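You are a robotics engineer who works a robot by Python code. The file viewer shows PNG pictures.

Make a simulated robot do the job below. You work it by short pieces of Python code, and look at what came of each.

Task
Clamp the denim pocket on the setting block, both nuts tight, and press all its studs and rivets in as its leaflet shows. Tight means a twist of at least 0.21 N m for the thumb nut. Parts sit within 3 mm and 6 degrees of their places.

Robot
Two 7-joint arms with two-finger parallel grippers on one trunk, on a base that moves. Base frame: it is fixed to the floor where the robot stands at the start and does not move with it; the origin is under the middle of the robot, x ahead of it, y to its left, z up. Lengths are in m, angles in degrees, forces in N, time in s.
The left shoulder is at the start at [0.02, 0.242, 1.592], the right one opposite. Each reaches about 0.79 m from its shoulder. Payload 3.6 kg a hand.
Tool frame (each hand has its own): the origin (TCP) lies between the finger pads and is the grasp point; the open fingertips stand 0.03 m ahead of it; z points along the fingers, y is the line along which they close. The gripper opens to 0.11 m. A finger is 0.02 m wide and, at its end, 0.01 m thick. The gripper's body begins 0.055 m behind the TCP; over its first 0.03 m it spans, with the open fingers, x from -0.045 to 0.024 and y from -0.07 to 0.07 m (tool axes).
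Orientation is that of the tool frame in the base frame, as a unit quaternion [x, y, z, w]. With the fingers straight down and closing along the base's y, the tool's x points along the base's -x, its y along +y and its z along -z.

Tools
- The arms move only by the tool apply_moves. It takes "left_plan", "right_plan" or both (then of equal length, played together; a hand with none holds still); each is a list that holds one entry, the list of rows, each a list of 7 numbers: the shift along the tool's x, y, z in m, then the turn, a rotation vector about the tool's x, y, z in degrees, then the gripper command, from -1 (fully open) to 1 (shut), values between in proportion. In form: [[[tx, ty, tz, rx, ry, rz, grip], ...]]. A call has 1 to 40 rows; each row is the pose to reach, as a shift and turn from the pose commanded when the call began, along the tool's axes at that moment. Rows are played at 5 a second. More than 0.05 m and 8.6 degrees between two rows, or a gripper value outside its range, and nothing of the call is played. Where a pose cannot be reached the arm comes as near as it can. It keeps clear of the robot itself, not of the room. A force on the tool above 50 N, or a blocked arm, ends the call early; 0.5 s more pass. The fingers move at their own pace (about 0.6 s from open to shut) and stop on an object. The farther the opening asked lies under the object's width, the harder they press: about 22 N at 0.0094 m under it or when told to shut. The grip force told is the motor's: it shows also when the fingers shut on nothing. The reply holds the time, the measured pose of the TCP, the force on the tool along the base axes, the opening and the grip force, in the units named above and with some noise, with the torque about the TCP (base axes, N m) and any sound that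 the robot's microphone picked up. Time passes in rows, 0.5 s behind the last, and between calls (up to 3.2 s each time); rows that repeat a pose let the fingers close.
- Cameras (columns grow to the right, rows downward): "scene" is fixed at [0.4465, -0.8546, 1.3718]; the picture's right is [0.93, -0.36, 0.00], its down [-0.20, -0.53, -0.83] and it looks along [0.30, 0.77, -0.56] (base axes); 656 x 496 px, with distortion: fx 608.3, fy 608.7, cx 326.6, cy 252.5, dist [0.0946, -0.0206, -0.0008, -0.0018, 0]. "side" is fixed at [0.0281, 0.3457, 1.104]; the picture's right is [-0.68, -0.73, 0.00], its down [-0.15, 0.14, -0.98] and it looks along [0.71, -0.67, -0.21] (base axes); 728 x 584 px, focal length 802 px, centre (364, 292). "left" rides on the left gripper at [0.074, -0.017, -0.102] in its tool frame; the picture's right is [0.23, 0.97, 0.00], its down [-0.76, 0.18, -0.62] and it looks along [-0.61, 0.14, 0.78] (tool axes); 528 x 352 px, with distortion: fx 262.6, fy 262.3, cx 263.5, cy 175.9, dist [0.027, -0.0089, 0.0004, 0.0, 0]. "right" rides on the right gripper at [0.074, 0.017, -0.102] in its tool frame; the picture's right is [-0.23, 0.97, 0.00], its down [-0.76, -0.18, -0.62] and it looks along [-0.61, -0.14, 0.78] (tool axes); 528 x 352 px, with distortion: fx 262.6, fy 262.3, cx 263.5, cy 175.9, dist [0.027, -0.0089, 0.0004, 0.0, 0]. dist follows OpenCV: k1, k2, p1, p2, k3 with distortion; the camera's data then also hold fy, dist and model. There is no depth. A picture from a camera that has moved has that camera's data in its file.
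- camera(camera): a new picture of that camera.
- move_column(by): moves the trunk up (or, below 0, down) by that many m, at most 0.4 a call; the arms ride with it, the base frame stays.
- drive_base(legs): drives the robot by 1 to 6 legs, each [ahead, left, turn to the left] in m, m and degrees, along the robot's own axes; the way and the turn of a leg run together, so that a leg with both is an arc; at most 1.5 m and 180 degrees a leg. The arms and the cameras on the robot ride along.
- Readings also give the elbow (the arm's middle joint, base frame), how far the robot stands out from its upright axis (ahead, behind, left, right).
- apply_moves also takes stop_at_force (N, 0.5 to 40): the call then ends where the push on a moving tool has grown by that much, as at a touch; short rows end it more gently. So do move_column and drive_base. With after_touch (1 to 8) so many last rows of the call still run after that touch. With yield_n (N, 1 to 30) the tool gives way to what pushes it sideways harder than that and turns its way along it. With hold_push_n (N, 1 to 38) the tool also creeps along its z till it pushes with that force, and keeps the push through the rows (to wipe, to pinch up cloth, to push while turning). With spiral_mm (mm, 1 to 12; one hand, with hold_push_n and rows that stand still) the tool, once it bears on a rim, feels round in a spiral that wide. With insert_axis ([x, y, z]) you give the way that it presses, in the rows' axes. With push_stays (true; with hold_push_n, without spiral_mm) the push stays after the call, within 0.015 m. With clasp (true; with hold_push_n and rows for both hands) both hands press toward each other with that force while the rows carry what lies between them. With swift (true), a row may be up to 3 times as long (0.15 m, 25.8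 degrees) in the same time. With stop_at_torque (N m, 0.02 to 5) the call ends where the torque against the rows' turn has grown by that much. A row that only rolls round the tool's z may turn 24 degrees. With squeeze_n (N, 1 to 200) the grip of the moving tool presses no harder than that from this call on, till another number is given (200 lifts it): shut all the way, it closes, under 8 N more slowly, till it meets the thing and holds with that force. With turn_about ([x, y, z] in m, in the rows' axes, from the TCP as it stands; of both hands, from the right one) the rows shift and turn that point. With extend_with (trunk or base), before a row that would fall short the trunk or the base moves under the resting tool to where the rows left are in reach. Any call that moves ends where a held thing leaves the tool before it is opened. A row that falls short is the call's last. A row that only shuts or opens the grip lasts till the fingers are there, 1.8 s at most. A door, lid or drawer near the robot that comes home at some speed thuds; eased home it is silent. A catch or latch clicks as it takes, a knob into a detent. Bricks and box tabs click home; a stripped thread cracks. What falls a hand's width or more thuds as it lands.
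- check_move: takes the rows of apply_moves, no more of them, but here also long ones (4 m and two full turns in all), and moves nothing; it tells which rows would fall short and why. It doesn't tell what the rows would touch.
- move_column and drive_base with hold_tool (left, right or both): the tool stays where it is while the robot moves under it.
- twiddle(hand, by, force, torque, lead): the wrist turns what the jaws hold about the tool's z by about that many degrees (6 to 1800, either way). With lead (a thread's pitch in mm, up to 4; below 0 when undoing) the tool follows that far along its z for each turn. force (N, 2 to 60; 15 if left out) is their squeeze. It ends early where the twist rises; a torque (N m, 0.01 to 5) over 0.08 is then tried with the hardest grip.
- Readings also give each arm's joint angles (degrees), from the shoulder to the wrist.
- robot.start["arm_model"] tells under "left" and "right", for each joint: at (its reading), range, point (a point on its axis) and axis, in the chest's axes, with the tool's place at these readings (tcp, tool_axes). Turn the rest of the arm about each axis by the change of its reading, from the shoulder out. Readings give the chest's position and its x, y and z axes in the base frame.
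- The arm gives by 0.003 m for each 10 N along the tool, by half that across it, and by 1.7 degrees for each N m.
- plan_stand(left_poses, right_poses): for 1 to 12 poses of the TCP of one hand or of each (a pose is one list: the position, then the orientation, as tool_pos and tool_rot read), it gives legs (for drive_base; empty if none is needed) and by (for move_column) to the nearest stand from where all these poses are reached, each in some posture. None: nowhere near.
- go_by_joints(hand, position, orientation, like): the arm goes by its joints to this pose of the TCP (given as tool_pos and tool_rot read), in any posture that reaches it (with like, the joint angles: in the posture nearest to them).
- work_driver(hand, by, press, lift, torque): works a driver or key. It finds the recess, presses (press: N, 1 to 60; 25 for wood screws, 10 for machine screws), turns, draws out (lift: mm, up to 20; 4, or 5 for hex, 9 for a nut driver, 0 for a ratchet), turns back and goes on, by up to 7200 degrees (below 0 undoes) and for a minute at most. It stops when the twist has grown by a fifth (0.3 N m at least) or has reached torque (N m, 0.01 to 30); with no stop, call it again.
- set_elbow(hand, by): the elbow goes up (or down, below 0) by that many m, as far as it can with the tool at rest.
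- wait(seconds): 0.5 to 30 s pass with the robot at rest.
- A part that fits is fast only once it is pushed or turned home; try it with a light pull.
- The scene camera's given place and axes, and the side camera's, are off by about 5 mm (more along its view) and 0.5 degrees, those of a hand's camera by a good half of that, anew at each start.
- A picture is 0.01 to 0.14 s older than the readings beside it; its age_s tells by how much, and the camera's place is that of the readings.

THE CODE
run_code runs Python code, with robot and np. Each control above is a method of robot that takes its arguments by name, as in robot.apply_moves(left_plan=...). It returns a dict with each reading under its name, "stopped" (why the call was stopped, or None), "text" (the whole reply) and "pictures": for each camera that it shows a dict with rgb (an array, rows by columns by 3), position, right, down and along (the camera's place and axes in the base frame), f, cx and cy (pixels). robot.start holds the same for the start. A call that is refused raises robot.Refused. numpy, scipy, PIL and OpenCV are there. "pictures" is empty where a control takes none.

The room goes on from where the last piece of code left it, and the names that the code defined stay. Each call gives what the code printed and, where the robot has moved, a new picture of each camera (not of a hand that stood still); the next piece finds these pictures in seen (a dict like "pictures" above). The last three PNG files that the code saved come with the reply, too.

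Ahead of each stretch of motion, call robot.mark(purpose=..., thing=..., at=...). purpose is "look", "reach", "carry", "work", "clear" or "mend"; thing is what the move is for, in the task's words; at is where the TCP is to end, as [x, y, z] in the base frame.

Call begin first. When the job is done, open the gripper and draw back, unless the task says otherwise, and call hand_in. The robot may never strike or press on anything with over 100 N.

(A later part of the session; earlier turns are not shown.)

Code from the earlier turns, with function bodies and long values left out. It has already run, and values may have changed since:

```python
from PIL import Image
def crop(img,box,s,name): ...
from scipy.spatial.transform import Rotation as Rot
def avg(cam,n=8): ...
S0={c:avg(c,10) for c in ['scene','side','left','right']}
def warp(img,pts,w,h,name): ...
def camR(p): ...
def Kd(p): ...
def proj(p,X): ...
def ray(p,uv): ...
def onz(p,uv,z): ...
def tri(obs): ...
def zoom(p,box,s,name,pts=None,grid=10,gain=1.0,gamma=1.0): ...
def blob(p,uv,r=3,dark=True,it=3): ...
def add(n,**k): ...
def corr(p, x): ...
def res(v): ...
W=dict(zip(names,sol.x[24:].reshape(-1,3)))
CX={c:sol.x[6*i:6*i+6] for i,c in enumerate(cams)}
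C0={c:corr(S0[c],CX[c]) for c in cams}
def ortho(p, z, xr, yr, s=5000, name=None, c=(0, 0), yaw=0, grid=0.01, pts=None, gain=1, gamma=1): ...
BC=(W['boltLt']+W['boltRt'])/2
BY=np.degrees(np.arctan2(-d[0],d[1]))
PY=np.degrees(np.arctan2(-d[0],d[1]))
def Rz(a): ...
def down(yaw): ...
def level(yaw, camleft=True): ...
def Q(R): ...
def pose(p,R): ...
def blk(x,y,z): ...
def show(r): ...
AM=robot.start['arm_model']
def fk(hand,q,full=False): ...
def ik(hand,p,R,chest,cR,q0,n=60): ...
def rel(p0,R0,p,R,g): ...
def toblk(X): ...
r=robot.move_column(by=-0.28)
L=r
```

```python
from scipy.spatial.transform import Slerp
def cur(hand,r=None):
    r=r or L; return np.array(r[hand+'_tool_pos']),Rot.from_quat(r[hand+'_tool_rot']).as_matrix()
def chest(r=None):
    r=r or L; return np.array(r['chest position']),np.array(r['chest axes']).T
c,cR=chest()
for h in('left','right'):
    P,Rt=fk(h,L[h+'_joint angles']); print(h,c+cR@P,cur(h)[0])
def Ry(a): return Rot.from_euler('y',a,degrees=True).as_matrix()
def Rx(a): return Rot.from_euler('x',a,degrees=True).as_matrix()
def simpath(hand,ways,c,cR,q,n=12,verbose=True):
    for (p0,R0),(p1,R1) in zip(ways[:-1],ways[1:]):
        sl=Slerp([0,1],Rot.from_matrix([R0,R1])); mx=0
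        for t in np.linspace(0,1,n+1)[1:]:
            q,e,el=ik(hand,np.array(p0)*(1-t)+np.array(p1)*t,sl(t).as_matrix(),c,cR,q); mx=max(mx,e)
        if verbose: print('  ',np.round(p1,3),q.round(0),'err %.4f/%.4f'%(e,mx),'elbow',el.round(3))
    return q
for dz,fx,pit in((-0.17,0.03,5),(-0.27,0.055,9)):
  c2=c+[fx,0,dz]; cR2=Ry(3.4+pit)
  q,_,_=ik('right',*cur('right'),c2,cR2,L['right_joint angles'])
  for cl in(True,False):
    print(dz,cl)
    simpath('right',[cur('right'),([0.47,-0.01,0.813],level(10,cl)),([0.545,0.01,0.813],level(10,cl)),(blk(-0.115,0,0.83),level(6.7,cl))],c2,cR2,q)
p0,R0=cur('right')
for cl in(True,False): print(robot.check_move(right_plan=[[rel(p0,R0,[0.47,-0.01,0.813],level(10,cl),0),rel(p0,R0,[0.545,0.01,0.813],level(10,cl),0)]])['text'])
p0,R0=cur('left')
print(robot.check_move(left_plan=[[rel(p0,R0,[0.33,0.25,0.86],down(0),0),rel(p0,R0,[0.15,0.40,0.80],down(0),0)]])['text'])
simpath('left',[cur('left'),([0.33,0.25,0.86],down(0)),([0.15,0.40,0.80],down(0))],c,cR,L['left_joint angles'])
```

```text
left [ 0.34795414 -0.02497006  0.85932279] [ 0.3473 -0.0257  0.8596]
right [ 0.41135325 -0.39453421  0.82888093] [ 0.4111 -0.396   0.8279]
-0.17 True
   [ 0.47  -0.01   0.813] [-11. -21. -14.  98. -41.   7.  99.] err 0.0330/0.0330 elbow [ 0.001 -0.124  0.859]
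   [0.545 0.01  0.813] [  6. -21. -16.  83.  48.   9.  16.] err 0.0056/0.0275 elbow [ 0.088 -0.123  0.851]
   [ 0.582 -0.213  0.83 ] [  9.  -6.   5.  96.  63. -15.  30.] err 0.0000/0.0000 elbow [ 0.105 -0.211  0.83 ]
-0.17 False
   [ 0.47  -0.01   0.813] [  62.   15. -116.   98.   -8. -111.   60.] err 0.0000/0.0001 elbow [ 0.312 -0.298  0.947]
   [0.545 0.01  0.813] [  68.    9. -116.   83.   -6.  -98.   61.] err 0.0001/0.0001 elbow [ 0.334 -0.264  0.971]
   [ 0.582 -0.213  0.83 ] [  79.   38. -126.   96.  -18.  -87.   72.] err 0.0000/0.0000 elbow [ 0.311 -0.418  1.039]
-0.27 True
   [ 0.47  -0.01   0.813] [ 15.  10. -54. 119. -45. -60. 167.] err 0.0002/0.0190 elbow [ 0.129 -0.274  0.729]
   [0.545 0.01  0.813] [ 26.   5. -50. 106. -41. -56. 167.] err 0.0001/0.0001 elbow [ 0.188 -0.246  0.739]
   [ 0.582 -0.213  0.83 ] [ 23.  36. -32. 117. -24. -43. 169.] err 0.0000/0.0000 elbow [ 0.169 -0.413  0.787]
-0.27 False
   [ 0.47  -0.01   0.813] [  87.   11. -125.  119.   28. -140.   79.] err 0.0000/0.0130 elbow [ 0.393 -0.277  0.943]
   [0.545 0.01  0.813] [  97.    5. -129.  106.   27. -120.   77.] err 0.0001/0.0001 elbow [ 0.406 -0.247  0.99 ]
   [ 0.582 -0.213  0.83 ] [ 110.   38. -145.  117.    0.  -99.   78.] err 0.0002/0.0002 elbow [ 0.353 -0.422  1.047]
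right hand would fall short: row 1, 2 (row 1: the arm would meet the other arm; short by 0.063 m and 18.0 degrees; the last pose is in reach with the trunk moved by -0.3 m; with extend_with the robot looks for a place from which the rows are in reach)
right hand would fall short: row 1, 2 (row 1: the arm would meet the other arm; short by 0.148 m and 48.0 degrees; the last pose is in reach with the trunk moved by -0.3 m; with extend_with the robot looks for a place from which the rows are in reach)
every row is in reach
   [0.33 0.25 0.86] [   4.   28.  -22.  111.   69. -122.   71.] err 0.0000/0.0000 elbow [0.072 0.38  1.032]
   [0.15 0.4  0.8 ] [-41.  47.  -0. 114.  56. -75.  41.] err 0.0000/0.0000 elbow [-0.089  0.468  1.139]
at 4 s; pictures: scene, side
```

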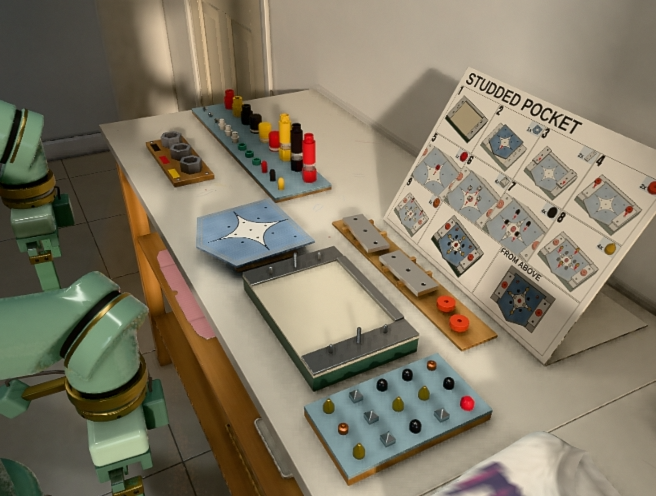

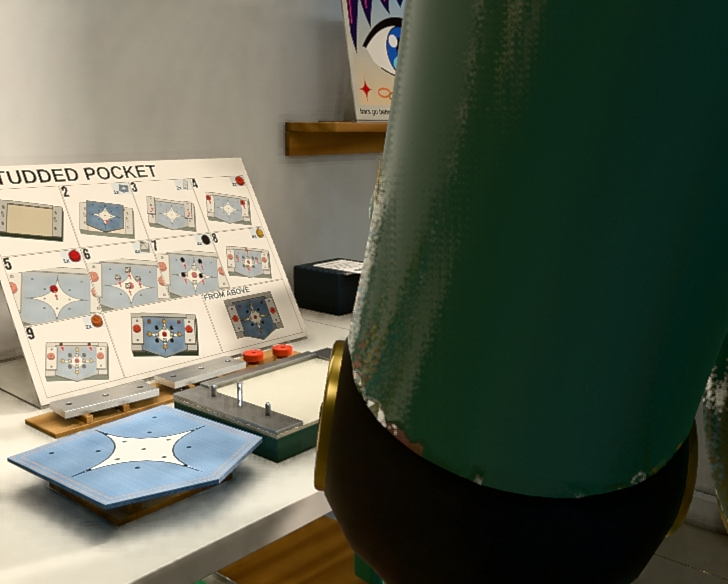

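```python
rng=np.random.default_rng(0)
def allik(hand,p,R,c,cR,n=150):
    rg=np.array(AM[hand]['range']); out=[]
    for i in range(n):
        q0=rng.uniform(rg[:,0],rg[:,1]); q0[:4]=rng.uniform([-10,0,-100,50],[70,80,0,120])
        q,e,el=ik(hand,p,R,c,cR,q0,40)
        if e<5e-4: out.append((q,el))
    return out
c2=c+[0.045,0,-0.22]; cR2=Ry(10)
for cl in (True,False):
  for nm,ps in dict(pick=([0.545,0.01,0.813],level(10,cl)),place=(blk(-0.115,0,0.82),level(6.7,cl))).items():
    o=allik('right',*ps,c2,cR2,80); print(cl,nm)
    for br in(-1,1):
        oo=sorted([x for x in o if np.sign(x[0][5])==br],key=lambda x:x[1][2])
        for q,el in oo[::max(1,len(oo)//5)]: print('   ',q.round(0),el.round(2))
```

```text
True pick
    [ 14.  -4. -38.  96. -61. -35. 165.] [ 0.13 -0.2   0.78]
    [ 17.  -1. -43.  96. -58. -41. 170.] [ 0.15 -0.22  0.78]
    [  33.   11.  -64.   96.  -42.  -64. -170.] [ 0.22 -0.28  0.81]
    [  45.   15.  -79.   96.  -31.  -77. -157.] [ 0.27 -0.3   0.84]
    [  68.   14. -106.   96.   -8.  -99. -132.] [ 0.34 -0.29  0.92]
    [ 10. -11. -31.  96. 102.  26. -37.] [ 0.11 -0.17  0.79]
    [ 26.   7. -54.  96. 102.  54. -27.] [ 0.19 -0.26  0.79]
    [ 32.  11. -62.  96. 103.  62. -25.] [ 0.21 -0.27  0.81]
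    [ 40.  14. -72.  96. 104.  71. -23.] [ 0.25 -0.29  0.83]
    [ 47.  16. -81.  96. 106.  79. -20.] [ 0.28 -0.3   0.85]
    [  66.   15. -104.   96.  111.   98.  -13.] [ 0.34 -0.29  0.91]
True place
    [  8.   1.  -2. 106.  23. -17.  77.] [ 0.11 -0.24  0.78]
    [  9. -10.   7. 106.  48. -24.  46.] [ 0.11 -0.19  0.78]
    [ 11.  17. -16. 106. -27. -20. 142.] [ 0.12 -0.32  0.79]
    [ 15.  27. -27. 106. -40. -29. 170.] [ 0.14 -0.37  0.81]
    [  46.   48.  -74.  106.  -35.  -61. -145.] [ 0.23 -0.46  0.91]
    [  95.   36. -141.  106.   -6.  -98. -100.] [ 0.35 -0.41  1.05]
    [   8.   -1.   -1.  106. -162.   18. -117.] [ 0.11 -0.24  0.78]
    [   8.   -1.   -1.  106. -162.   18. -117.] [ 0.11 -0.24  0.78]
    [ 10.  13. -13. 106. 153.  18. -59.] [ 0.11 -0.31  0.78]
    [ 18.  32. -32. 106. 120.  34. -18.] [ 0.15 -0.39  0.82]
    [ 47.  48. -75. 106. 111.  62.   2.] [ 0.23 -0.46  0.91]
False pick
    [ 15.  -4. -39.  96. -60. -36. -14.] [ 0.13 -0.2   0.78]
    [ 30.  10. -60.  96. -46. -60.   6.] [ 0.21 -0.27  0.8 ]
    [ 36.  12. -67.  96. -40. -67.  13.] [ 0.23 -0.28  0.81]
    [ 42.  15. -74.  96. -35. -73.  19.] [ 0.25 -0.29  0.83]
    [ 55.  16. -91.  96. -21. -88.  34.] [ 0.31 -0.3   0.87]
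    [  87.    4. -131.   96.   19. -115.   77.] [ 0.39 -0.24  1.  ]
    [ 13.  -6. -37.  96. 101.  33. 146.] [ 0.13 -0.19  0.78]
    [ 23.   5. -51.  96. 101.  50. 152.] [ 0.18 -0.25  0.79]
    [  5. -19. -23.  96. 108.  15. 135.] [ 0.09 -0.13  0.8 ]
    [ 35.  12. -67.  96. 103.  66. 156.] [ 0.23 -0.28  0.81]
    [ 37.  13. -69.  96. 103.  68. 157.] [ 0.24 -0.29  0.82]
    [ 46.  16. -80.  96. 105.  79. 160.] [ 0.27 -0.3   0.84]
    [  65.   15. -102.   96.  110.   96.  166.] [ 0.33 -0.3   0.91]
False place
    [  8.   2.  -3. 106.  20. -17. -99.] [ 0.11 -0.25  0.78]
    [  9.   7.  -7. 106.   1. -16. -75.] [ 0.11 -0.28  0.78]
    [  11.  -21.   17.  106.   60.  -35. -151.] [ 0.12 -0.14  0.8 ]
    [ 21.  35. -37. 106. -43. -38.   5.] [ 0.16 -0.41  0.83]
    [ 33.  44. -56. 106. -40. -51.  23.] [ 0.2  -0.44  0.87]
    [  82.   45. -122.  106.  -18.  -86.   64.] [ 0.31 -0.44  1.  ]
    [   8.   -1.   -1.  106. -162.   18.   63.] [ 0.11 -0.24  0.78]
    [   8.   -1.   -1.  106. -162.   18.   63.] [ 0.11 -0.24  0.78]
    [  10.  -17.   13.  106. -139.   31.   19.] [ 0.12 -0.16  0.79]
    [ 13.  23. -22. 106. 131.  25. 147.] [ 0.13 -0.35  0.8 ]
    [ 19.  33. -35. 106. 119.  36. 164.] [ 0.15 -0.4   0.83]
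at 4 s; pictures: none, as the robot has not moved
```

```python
def mkrows(p0,R0,ways,g0,n=None,vmax=0.04,wmax=7.5,rad=0.03,nmin=2):
    """ways: list of (pos,R,grip); rounded corners, eased timing"""
    P=[np.array(p0,float)]+[np.array(w[0],float) for w in ways]; Rs=[R0]+[w[1] for w in ways]; G=[g0]+[w[2] for w in ways]
    seg=[max(np.linalg.norm(P[i+1]-P[i])/vmax,np.degrees(Rot.from_matrix(Rs[i].T@Rs[i+1]).magnitude())/wmax,1e-3) for i in range(len(ways))]
    T=np.r_[0,np.cumsum(seg)]; sl=Slerp(T,Rot.from_matrix(Rs)); P=np.array(P)
    lin=lambda t: np.array([np.interp(t,T,P[:,k]) for k in range(3)])
    def pos(t):
        for i in range(1,len(P)-1):
            la=np.linalg.norm(P[i]-P[i-1]); lb=np.linalg.norm(P[i+1]-P[i])
            if la<1e-6 or lb<1e-6: continue
            ta=seg[i-1]*min(0.45,rad/la); tb=seg[i]*min(0.45,rad/lb)
            if T[i]-ta<t<T[i]+tb:
                u=(t-T[i]+ta)/(ta+tb); return (1-u)**2*lin(T[i]-ta)+2*u*(1-u)*P[i]+u*u*lin(T[i]+tb)
        return lin(t)
    if n is None: n=max(nmin,int(np.ceil(T[-1]+2)))
    k=np.arange(n)+0.5; w=np.minimum(1,np.minimum(k,n-k)/2.0); ts=np.cumsum(w)/w.sum()*T[-1]; ts=np.minimum(ts,T[-1])
    return [rel(p0,R0,pos(t),sl(t).as_matrix(),float(np.interp(t,T,G))) for t in ts]
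GR={'left':-1.0,'right':-1.0}
def gap2g(w): return float(np.clip(1-2*w/0.11,-1,1))
def brief(r,h='right'):
    p,R=cur(h,r); print('t',r['clock'],'stop',r['stopped'],'| pos',p.round(4),'F',r[h+'_contact_force'],'T',r[h+'_ft_torque'],'gap',r[h+'_finger_gap'],'gf',r[h+'_finger_force'],'q',r[h+'_joint angles'])
    known=('clock','left_','right_','trunk travel','robot x','stands out','chest ')
    for ln in r['text'].split('\n'):
        if not ln.startswith(known): print('   >',ln)
robot.mark(purpose='reach',thing='denim pocket',at=[0.411,-0.396,0.828])
r=robot.move_column(by=-0.22,hold_tool='right'); L=r; print(r['text'])
```

```text
clock: 7.9
left_tool_pos: [0.3467, -0.0251, 0.6379]
left_tool_rot: [0.0, 1.0, 0.0, 0.001]
left_contact_force: [0.6, -0.5, -0.4]
left_ft_torque: [0.0, -0.04, 0.05]
left_finger_gap: 0.1103
left_finger_force: 0.1
left_joint angles: [18.8, -6.7, -46.9, 96.7, 47.3, -132.2, 95.4]
left_elbow: [0.1541, 0.186, 0.7838]
right_tool_pos: [0.411, -0.3959, 0.8281]
right_tool_rot: [0.0, 1.0, 0.0, 0.0]
right_contact_force: [0.2, 0.5, -0.6]
right_ft_torque: [0.02, -0.02, 0.02]
right_finger_gap: 0.1099
right_finger_force: 0.0
right_joint angles: [53.0, 81.2, -48.6, 121.0, 111.5, -103.2, 69.9]
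right_elbow: [0.1649, -0.545, 1.0481]
trunk travel left (down, up): [-0.205, 0.558]
robot x, y, heading: [-0.0007, 0.0048, 0.2]
stands out: [0.466, 0.295, 0.301, 0.616]
chest position: [0.088, 0.0006, 1.0934]
chest axes: [[0.9698, 0.0, -0.244], [0.0, 1.0, 0.0002], [0.244, -0.0002, 0.9698]]
at 8 s; pictures: scene, left, side
```

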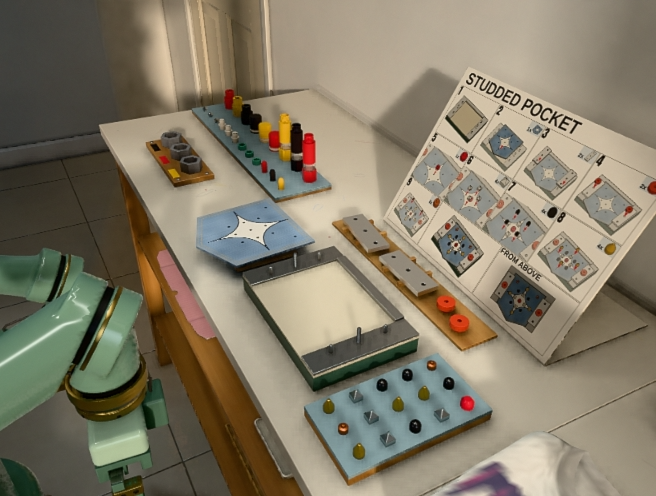

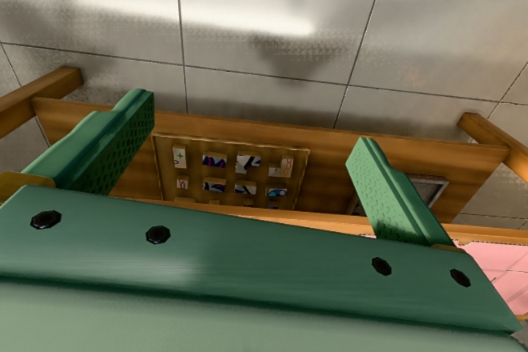

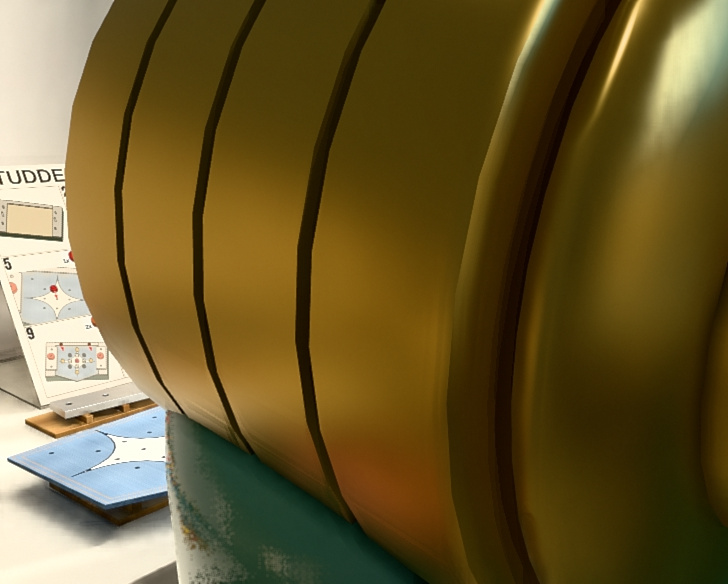

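```python
def pk(x,y,z): return np.r_[W['C'][:2]+Rz(PY)[:2,:2]@np.array([x,y]),z]
RP=level(PY,False)
pre=pk(-0.098-0.03-0.025,0,0.8135); print(pre)
p0,R0=cur('right'); sl=Slerp([0,1],Rot.from_matrix([R0,RP]))
wr=[([0.47,-0.17,0.83],sl(0.75).as_matrix(),0.0),(pre,RP,gap2g(0.022))]
rr=mkrows(p0,R0,wr,-1,rad=0.08); n=len(rr)
pl,Rl=cur('left')
wl=[([0.33,0.25,0.63],down(0),-1),([0.17,0.40,0.62],down(0),-1)]
rl=mkrows(pl,Rl,wl,-1,rad=0.1); print(n,len(rl)); rl=rl+[rl[-1]]*(n-len(rl))
print(robot.check_move(left_plan=[rl],right_plan=[rr])['text'])
c,cR=chest(); simpath('right',[cur('right')]+[w[:2] for w in wr]+[(pk(-0.105,0,0.8135),RP),(blk(-0.115,0,0.82),level(BY,False))],c,cR,L['right_joint angles'])
simpath('left',[cur('left')]+[w[:2] for w in wl],c,cR,L['left_joint angles'])
```

```text
[4.96570718e-01 3.82881030e-04 8.13500000e-01]
19 15
every row is in reach
   [ 0.47 -0.17  0.83] [  58.   44.  -91.  135.   13. -120.   60.] err 0.0000/0.0006 elbow [ 0.276 -0.437  0.912]
   [0.497 0.    0.814] [  68.   17. -109.  108.   -6. -113.   51.] err 0.0000/0.0000 elbow [ 0.349 -0.305  0.901]
   [0.544 0.009 0.814] [  73.   15. -109.  100.   -4. -105.   52.] err 0.0000/0.0000 elbow [ 0.366 -0.293  0.92 ]
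   [ 0.582 -0.213  0.82 ] [  85.   47. -121.  110.  -18.  -89.   63.] err 0.0000/0.0000 elbow [ 0.321 -0.451  0.998]
   [0.33 0.25 0.63] [   3.   32.  -22.  120.   64. -118.   73.] err 0.0000/0.0000 elbow [0.081 0.398 0.818]
   [0.17 0.4  0.62] [-48.  51.   9. 126.  54. -71.  45.] err 0.0000/0.0000 elbow [-0.052  0.487  0.974]
at 8 s; pictures: scene, side
```

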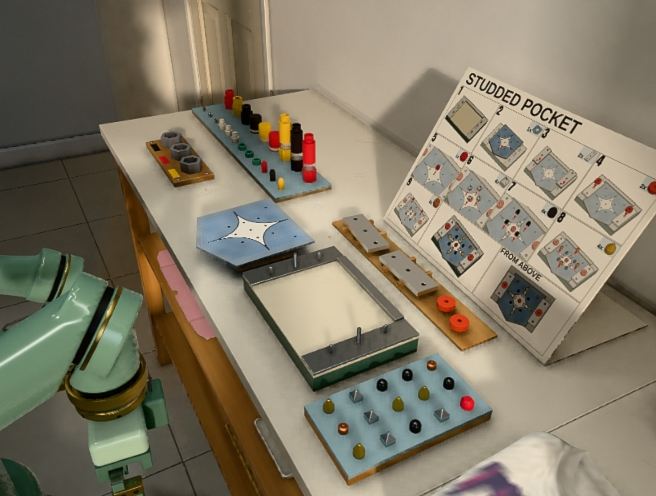

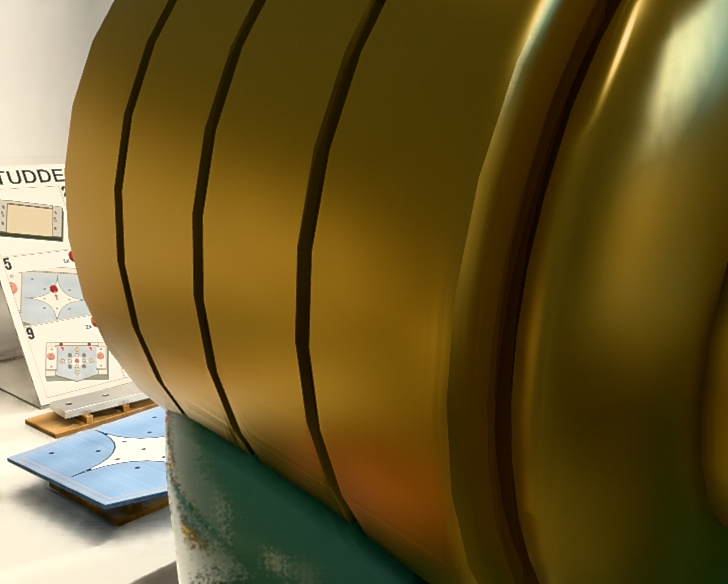

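```python
def handpts(g):
    w=(1-g)/2*0.11/2; pts=[]
    for s in(-1,1):
        for x in(-.01,.01):
            pts+= [(x,s*w,.03),(x,s*(w+.01),.03),(x,s*(w+.014),.005),(x,s*(w+.016),-.055)]
        for x in(-.045,.024):
            pts+=[(x,s*.07,-.055),(x,s*.07,-.085),(x*1.2,s*.07,-.13)]
        pts+=[(.095,0.017+s*.025,-.09),(.095,0.017+s*.025,-.125)]
    return np.array(pts)
def rowposes(p0,R0,rows): return [(p0+R0@np.array(r[:3]),R0@Rot.from_rotvec(np.radians(r[3:6])).as_matrix(),r[6]) for r in rows]
def tabclear(p0,R0,rows):
    out=[]
    for p,R,g in rowposes(p0,R0,rows):
        X=np.array([toblk(x) for x in p+handpts(g)@R.T])
        dx=np.clip(-0.147-X[:,0],0,None); dz=np.clip(X[:,2]-0.78,0,None)
        out.append(np.hypot(dx,dz).min())
    return np.round(out,3)
cl=tabclear(p0,R0,rr); print(cl)
if cl.min()>0.008:
    robot.mark(purpose='reach',thing='denim pocket',at=pre.tolist())
    r=robot.apply_moves(left_plan=[rl],right_plan=[rr]); L=r; GR['right']=rr[-1][6]; print(r['text'])
```

```text
[0.142 0.138 0.132 0.122 0.112 0.104 0.098 0.092 0.088 0.08  0.07  0.06
 0.051 0.042 0.033 0.024 0.014 0.012 0.012]
clock: 12.7
left_tool_pos: [0.1698, 0.4007, 0.6203]
left_tool_rot: [0.0, 1.0, 0.0, 0.001]
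left_contact_force: [1.4, -0.1, -0.3]
left_ft_torque: [0.0, 0.03, 0.01]
left_finger_gap: 0.1103
left_finger_force: 0.1
left_joint angles: [-49.0, 49.9, 10.2, 126.1, 54.6, -71.5, 44.1]
left_elbow: [-0.0558, 0.4839, 0.9723]
right_tool_pos: [0.497, 0.0014, 0.8127]
right_tool_rot: [-0.541, 0.456, -0.454, 0.542]
right_contact_force: [-0.3, -0.1, 0.1]
right_ft_torque: [0.02, 0.04, 0.0]
right_finger_gap: 0.0222
right_finger_force: 0.1
right_joint angles: [70.9, 15.7, -112.4, 108.1, -1.7, -116.4, 54.7]
right_elbow: [0.359, -0.3004, 0.9104]
left joints allow a turn about the tool's z of: [250.0, -160.0]
right joints allow a turn about the tool's z of: [190.0, -280.0]
trunk travel left (down, up): [-0.205, 0.558]
robot x, y, heading: [-0.0007, 0.0048, 0.2]
stands out: [0.528, 0.295, 0.56, 0.363]
chest position: [0.088, 0.0009, 1.0914]
chest axes: [[0.9693, 0.0, -0.2457], [0.0, 1.0, -0.0002], [0.2457, 0.0002, 0.9693]]
at 13 s; pictures: scene, right, left, side
```

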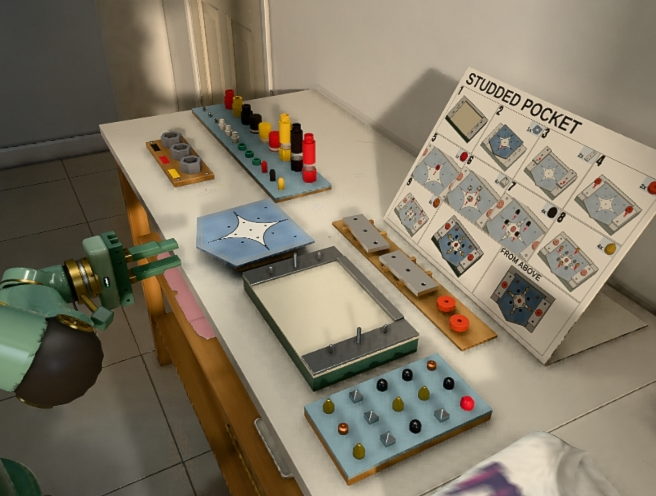

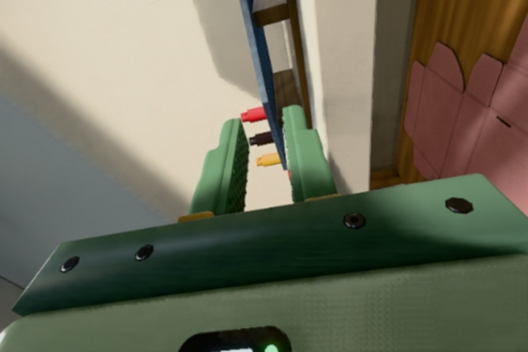

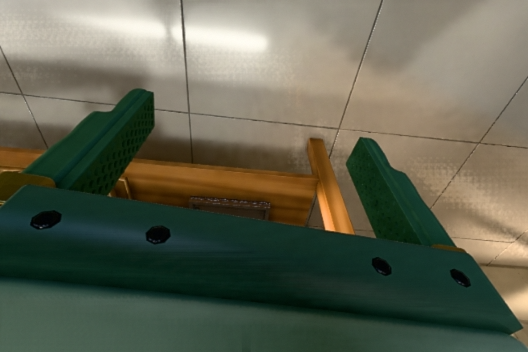

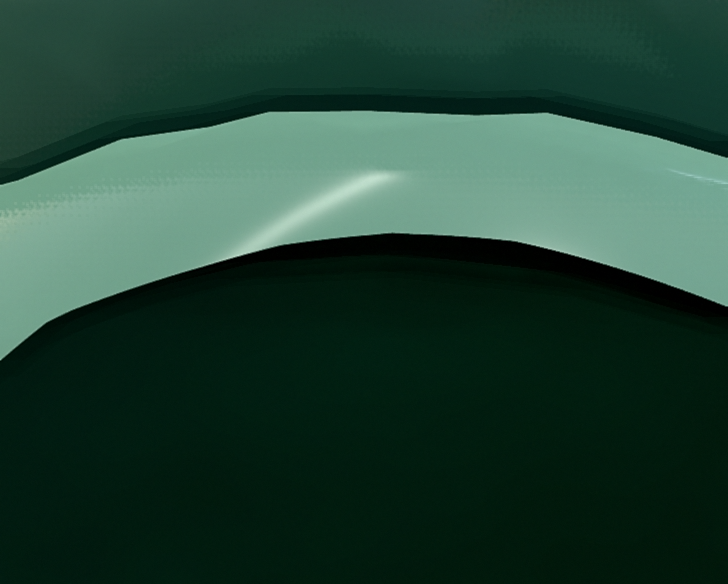

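```python
SH={}
def shot(name,n=4,cams=('right','scene')):
    d={c:avg(c,n) for c in cams}; d['L']={k:v for k,v in L.items() if k!='pictures'}; SH[name]=d; return d
s=shot('pre_pocket')
p,R=cur('right'); w=L['right_finger_gap']/2
def fingerpts(w): return np.array([(x,sg*(w+t),.03) for sg in(-1,1) for t in(0,.01) for x in(-.01,.01)])
fp=p+fingerpts(w)@R.T
pc=[pk(x,y,z) for x,y in((-.098,0),(-.063,.085),(-.063,-.085)) for z in(0.8148,0.8118)]
hr=corr(s['right'],CX['right']); sc=corr(s['scene'],CX['scene'])
zoom(hr,(190,60,350,220),7,'a.png',pts=proj(hr,np.r_[fp,pc]),gamma=0.7)
zoom(sc,(90,210,220,300),10,'b.png',pts=proj(sc,np.r_[fp,pc]),gamma=0.8)
print(s['right']['position'],R.T@(s['right']['position']-p), (camR(s['right'])@R).round(4))
print(robot.start['pictures']['right']['position'])
```

```text
[ 0.4091 -0.088   0.7952] [ 0.07297042  0.01735086 -0.10197689] [[-2.277e-01  9.737e-01  2.000e-04]
 [-7.611e-01 -1.779e-01 -6.238e-01]
 [-6.074e-01 -1.422e-01  7.816e-01]]
[ 0.3368 -0.3758  1.2103]
at 13 s; pictures: a.png, b.png
```

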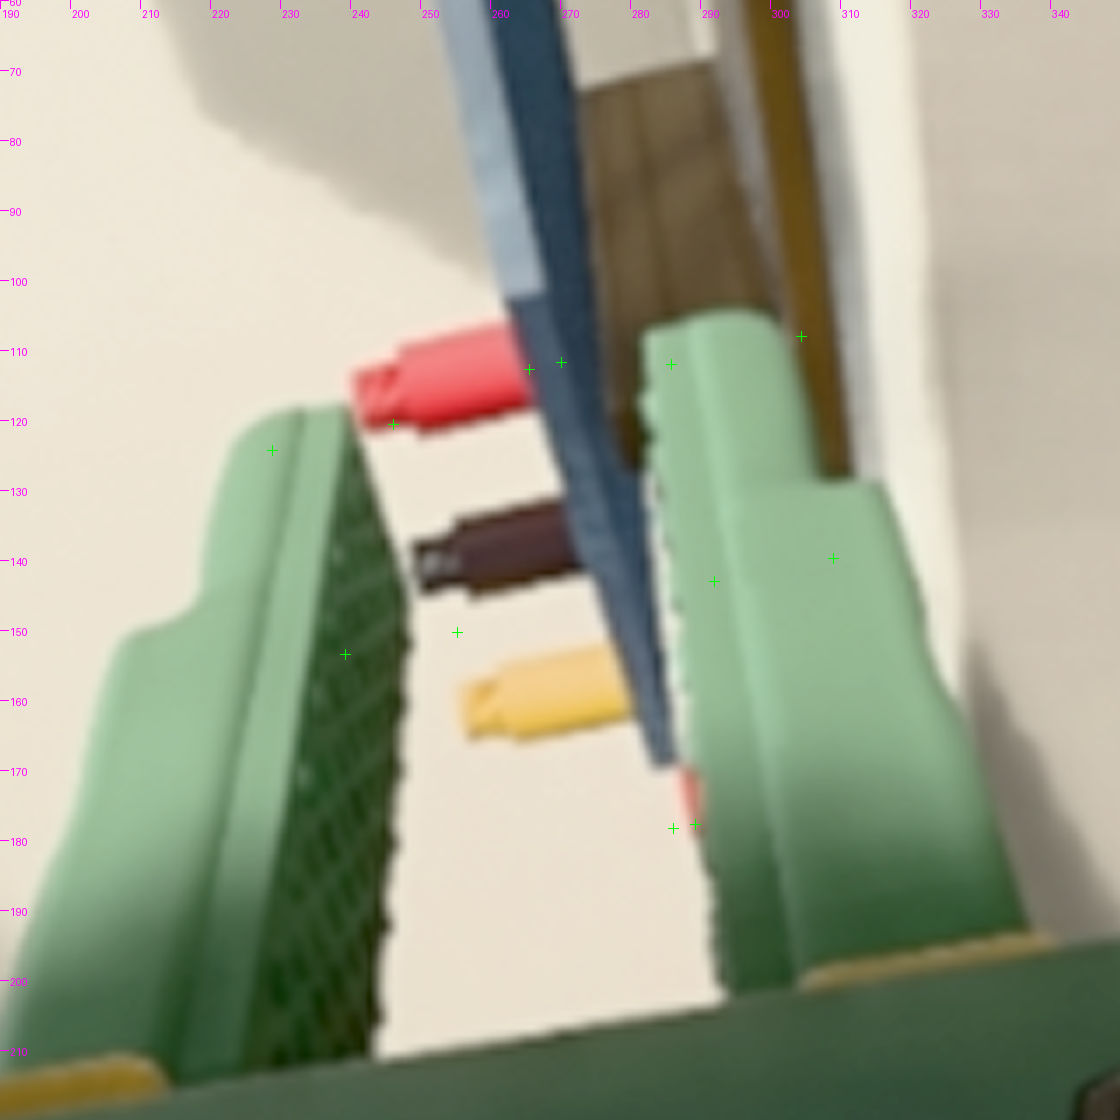

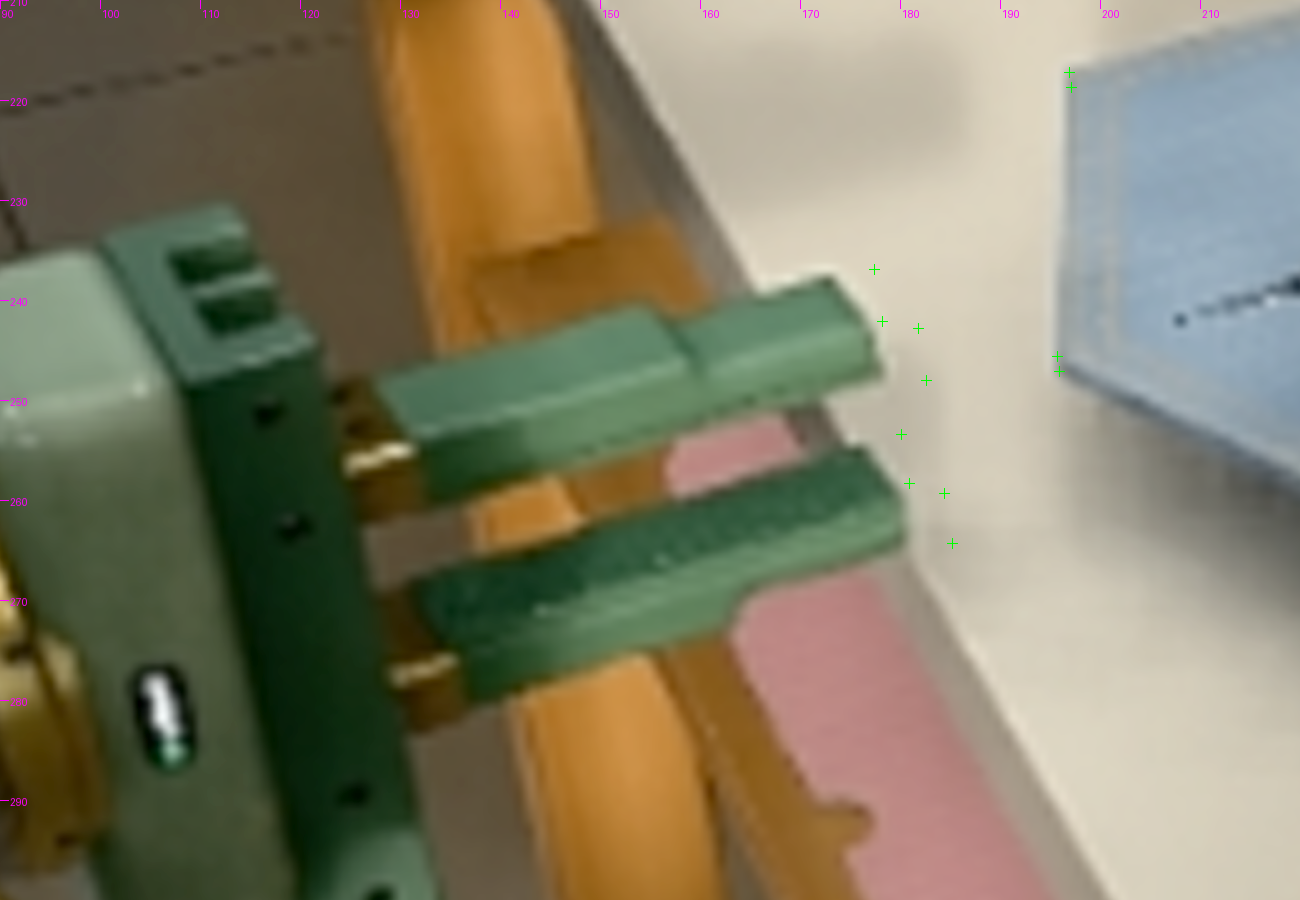

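```python
def tile(ims,name,cols=2):
    w=max(i.width for i in ims); h=max(i.height for i in ims); rows=(len(ims)+cols-1)//cols
    o=Image.new('RGB',(w*cols,h*rows))
    for k,i in enumerate(ims): o.paste(i,((k%cols)*w,(k//cols)*h))
    o.save(name)
tile([zoom(S0['right'],(135,120,205,180),10,None,gamma=0.7),zoom(S0['right'],(350,75,420,135),10,None,gamma=0.7),zoom(S0['left'],(105,78,175,138),10,None,gamma=0.7),zoom(S0['left'],(330,125,400,185),10,None,gamma=0.7)],'a.png')
tile([zoom(S0['side'],(345,80,405,120),11,None,gamma=0.6),zoom(S0['side'],(480,80,540,120),11,None,gamma=0.6),zoom(S0['side'],(595,120,655,160),11,None,gamma=0.6),zoom(S0['side'],(655,120,715,160),11,None,gamma=0.6),zoom(S0['scene'],(50,285,110,325),11,None,gamma=0.8)],'b.png')
zoom(s['right'],(220,0,340,110),9,'c.png',gamma=0.7)
```

```text
at 13 s; pictures: a.png, b.png, c.png
```

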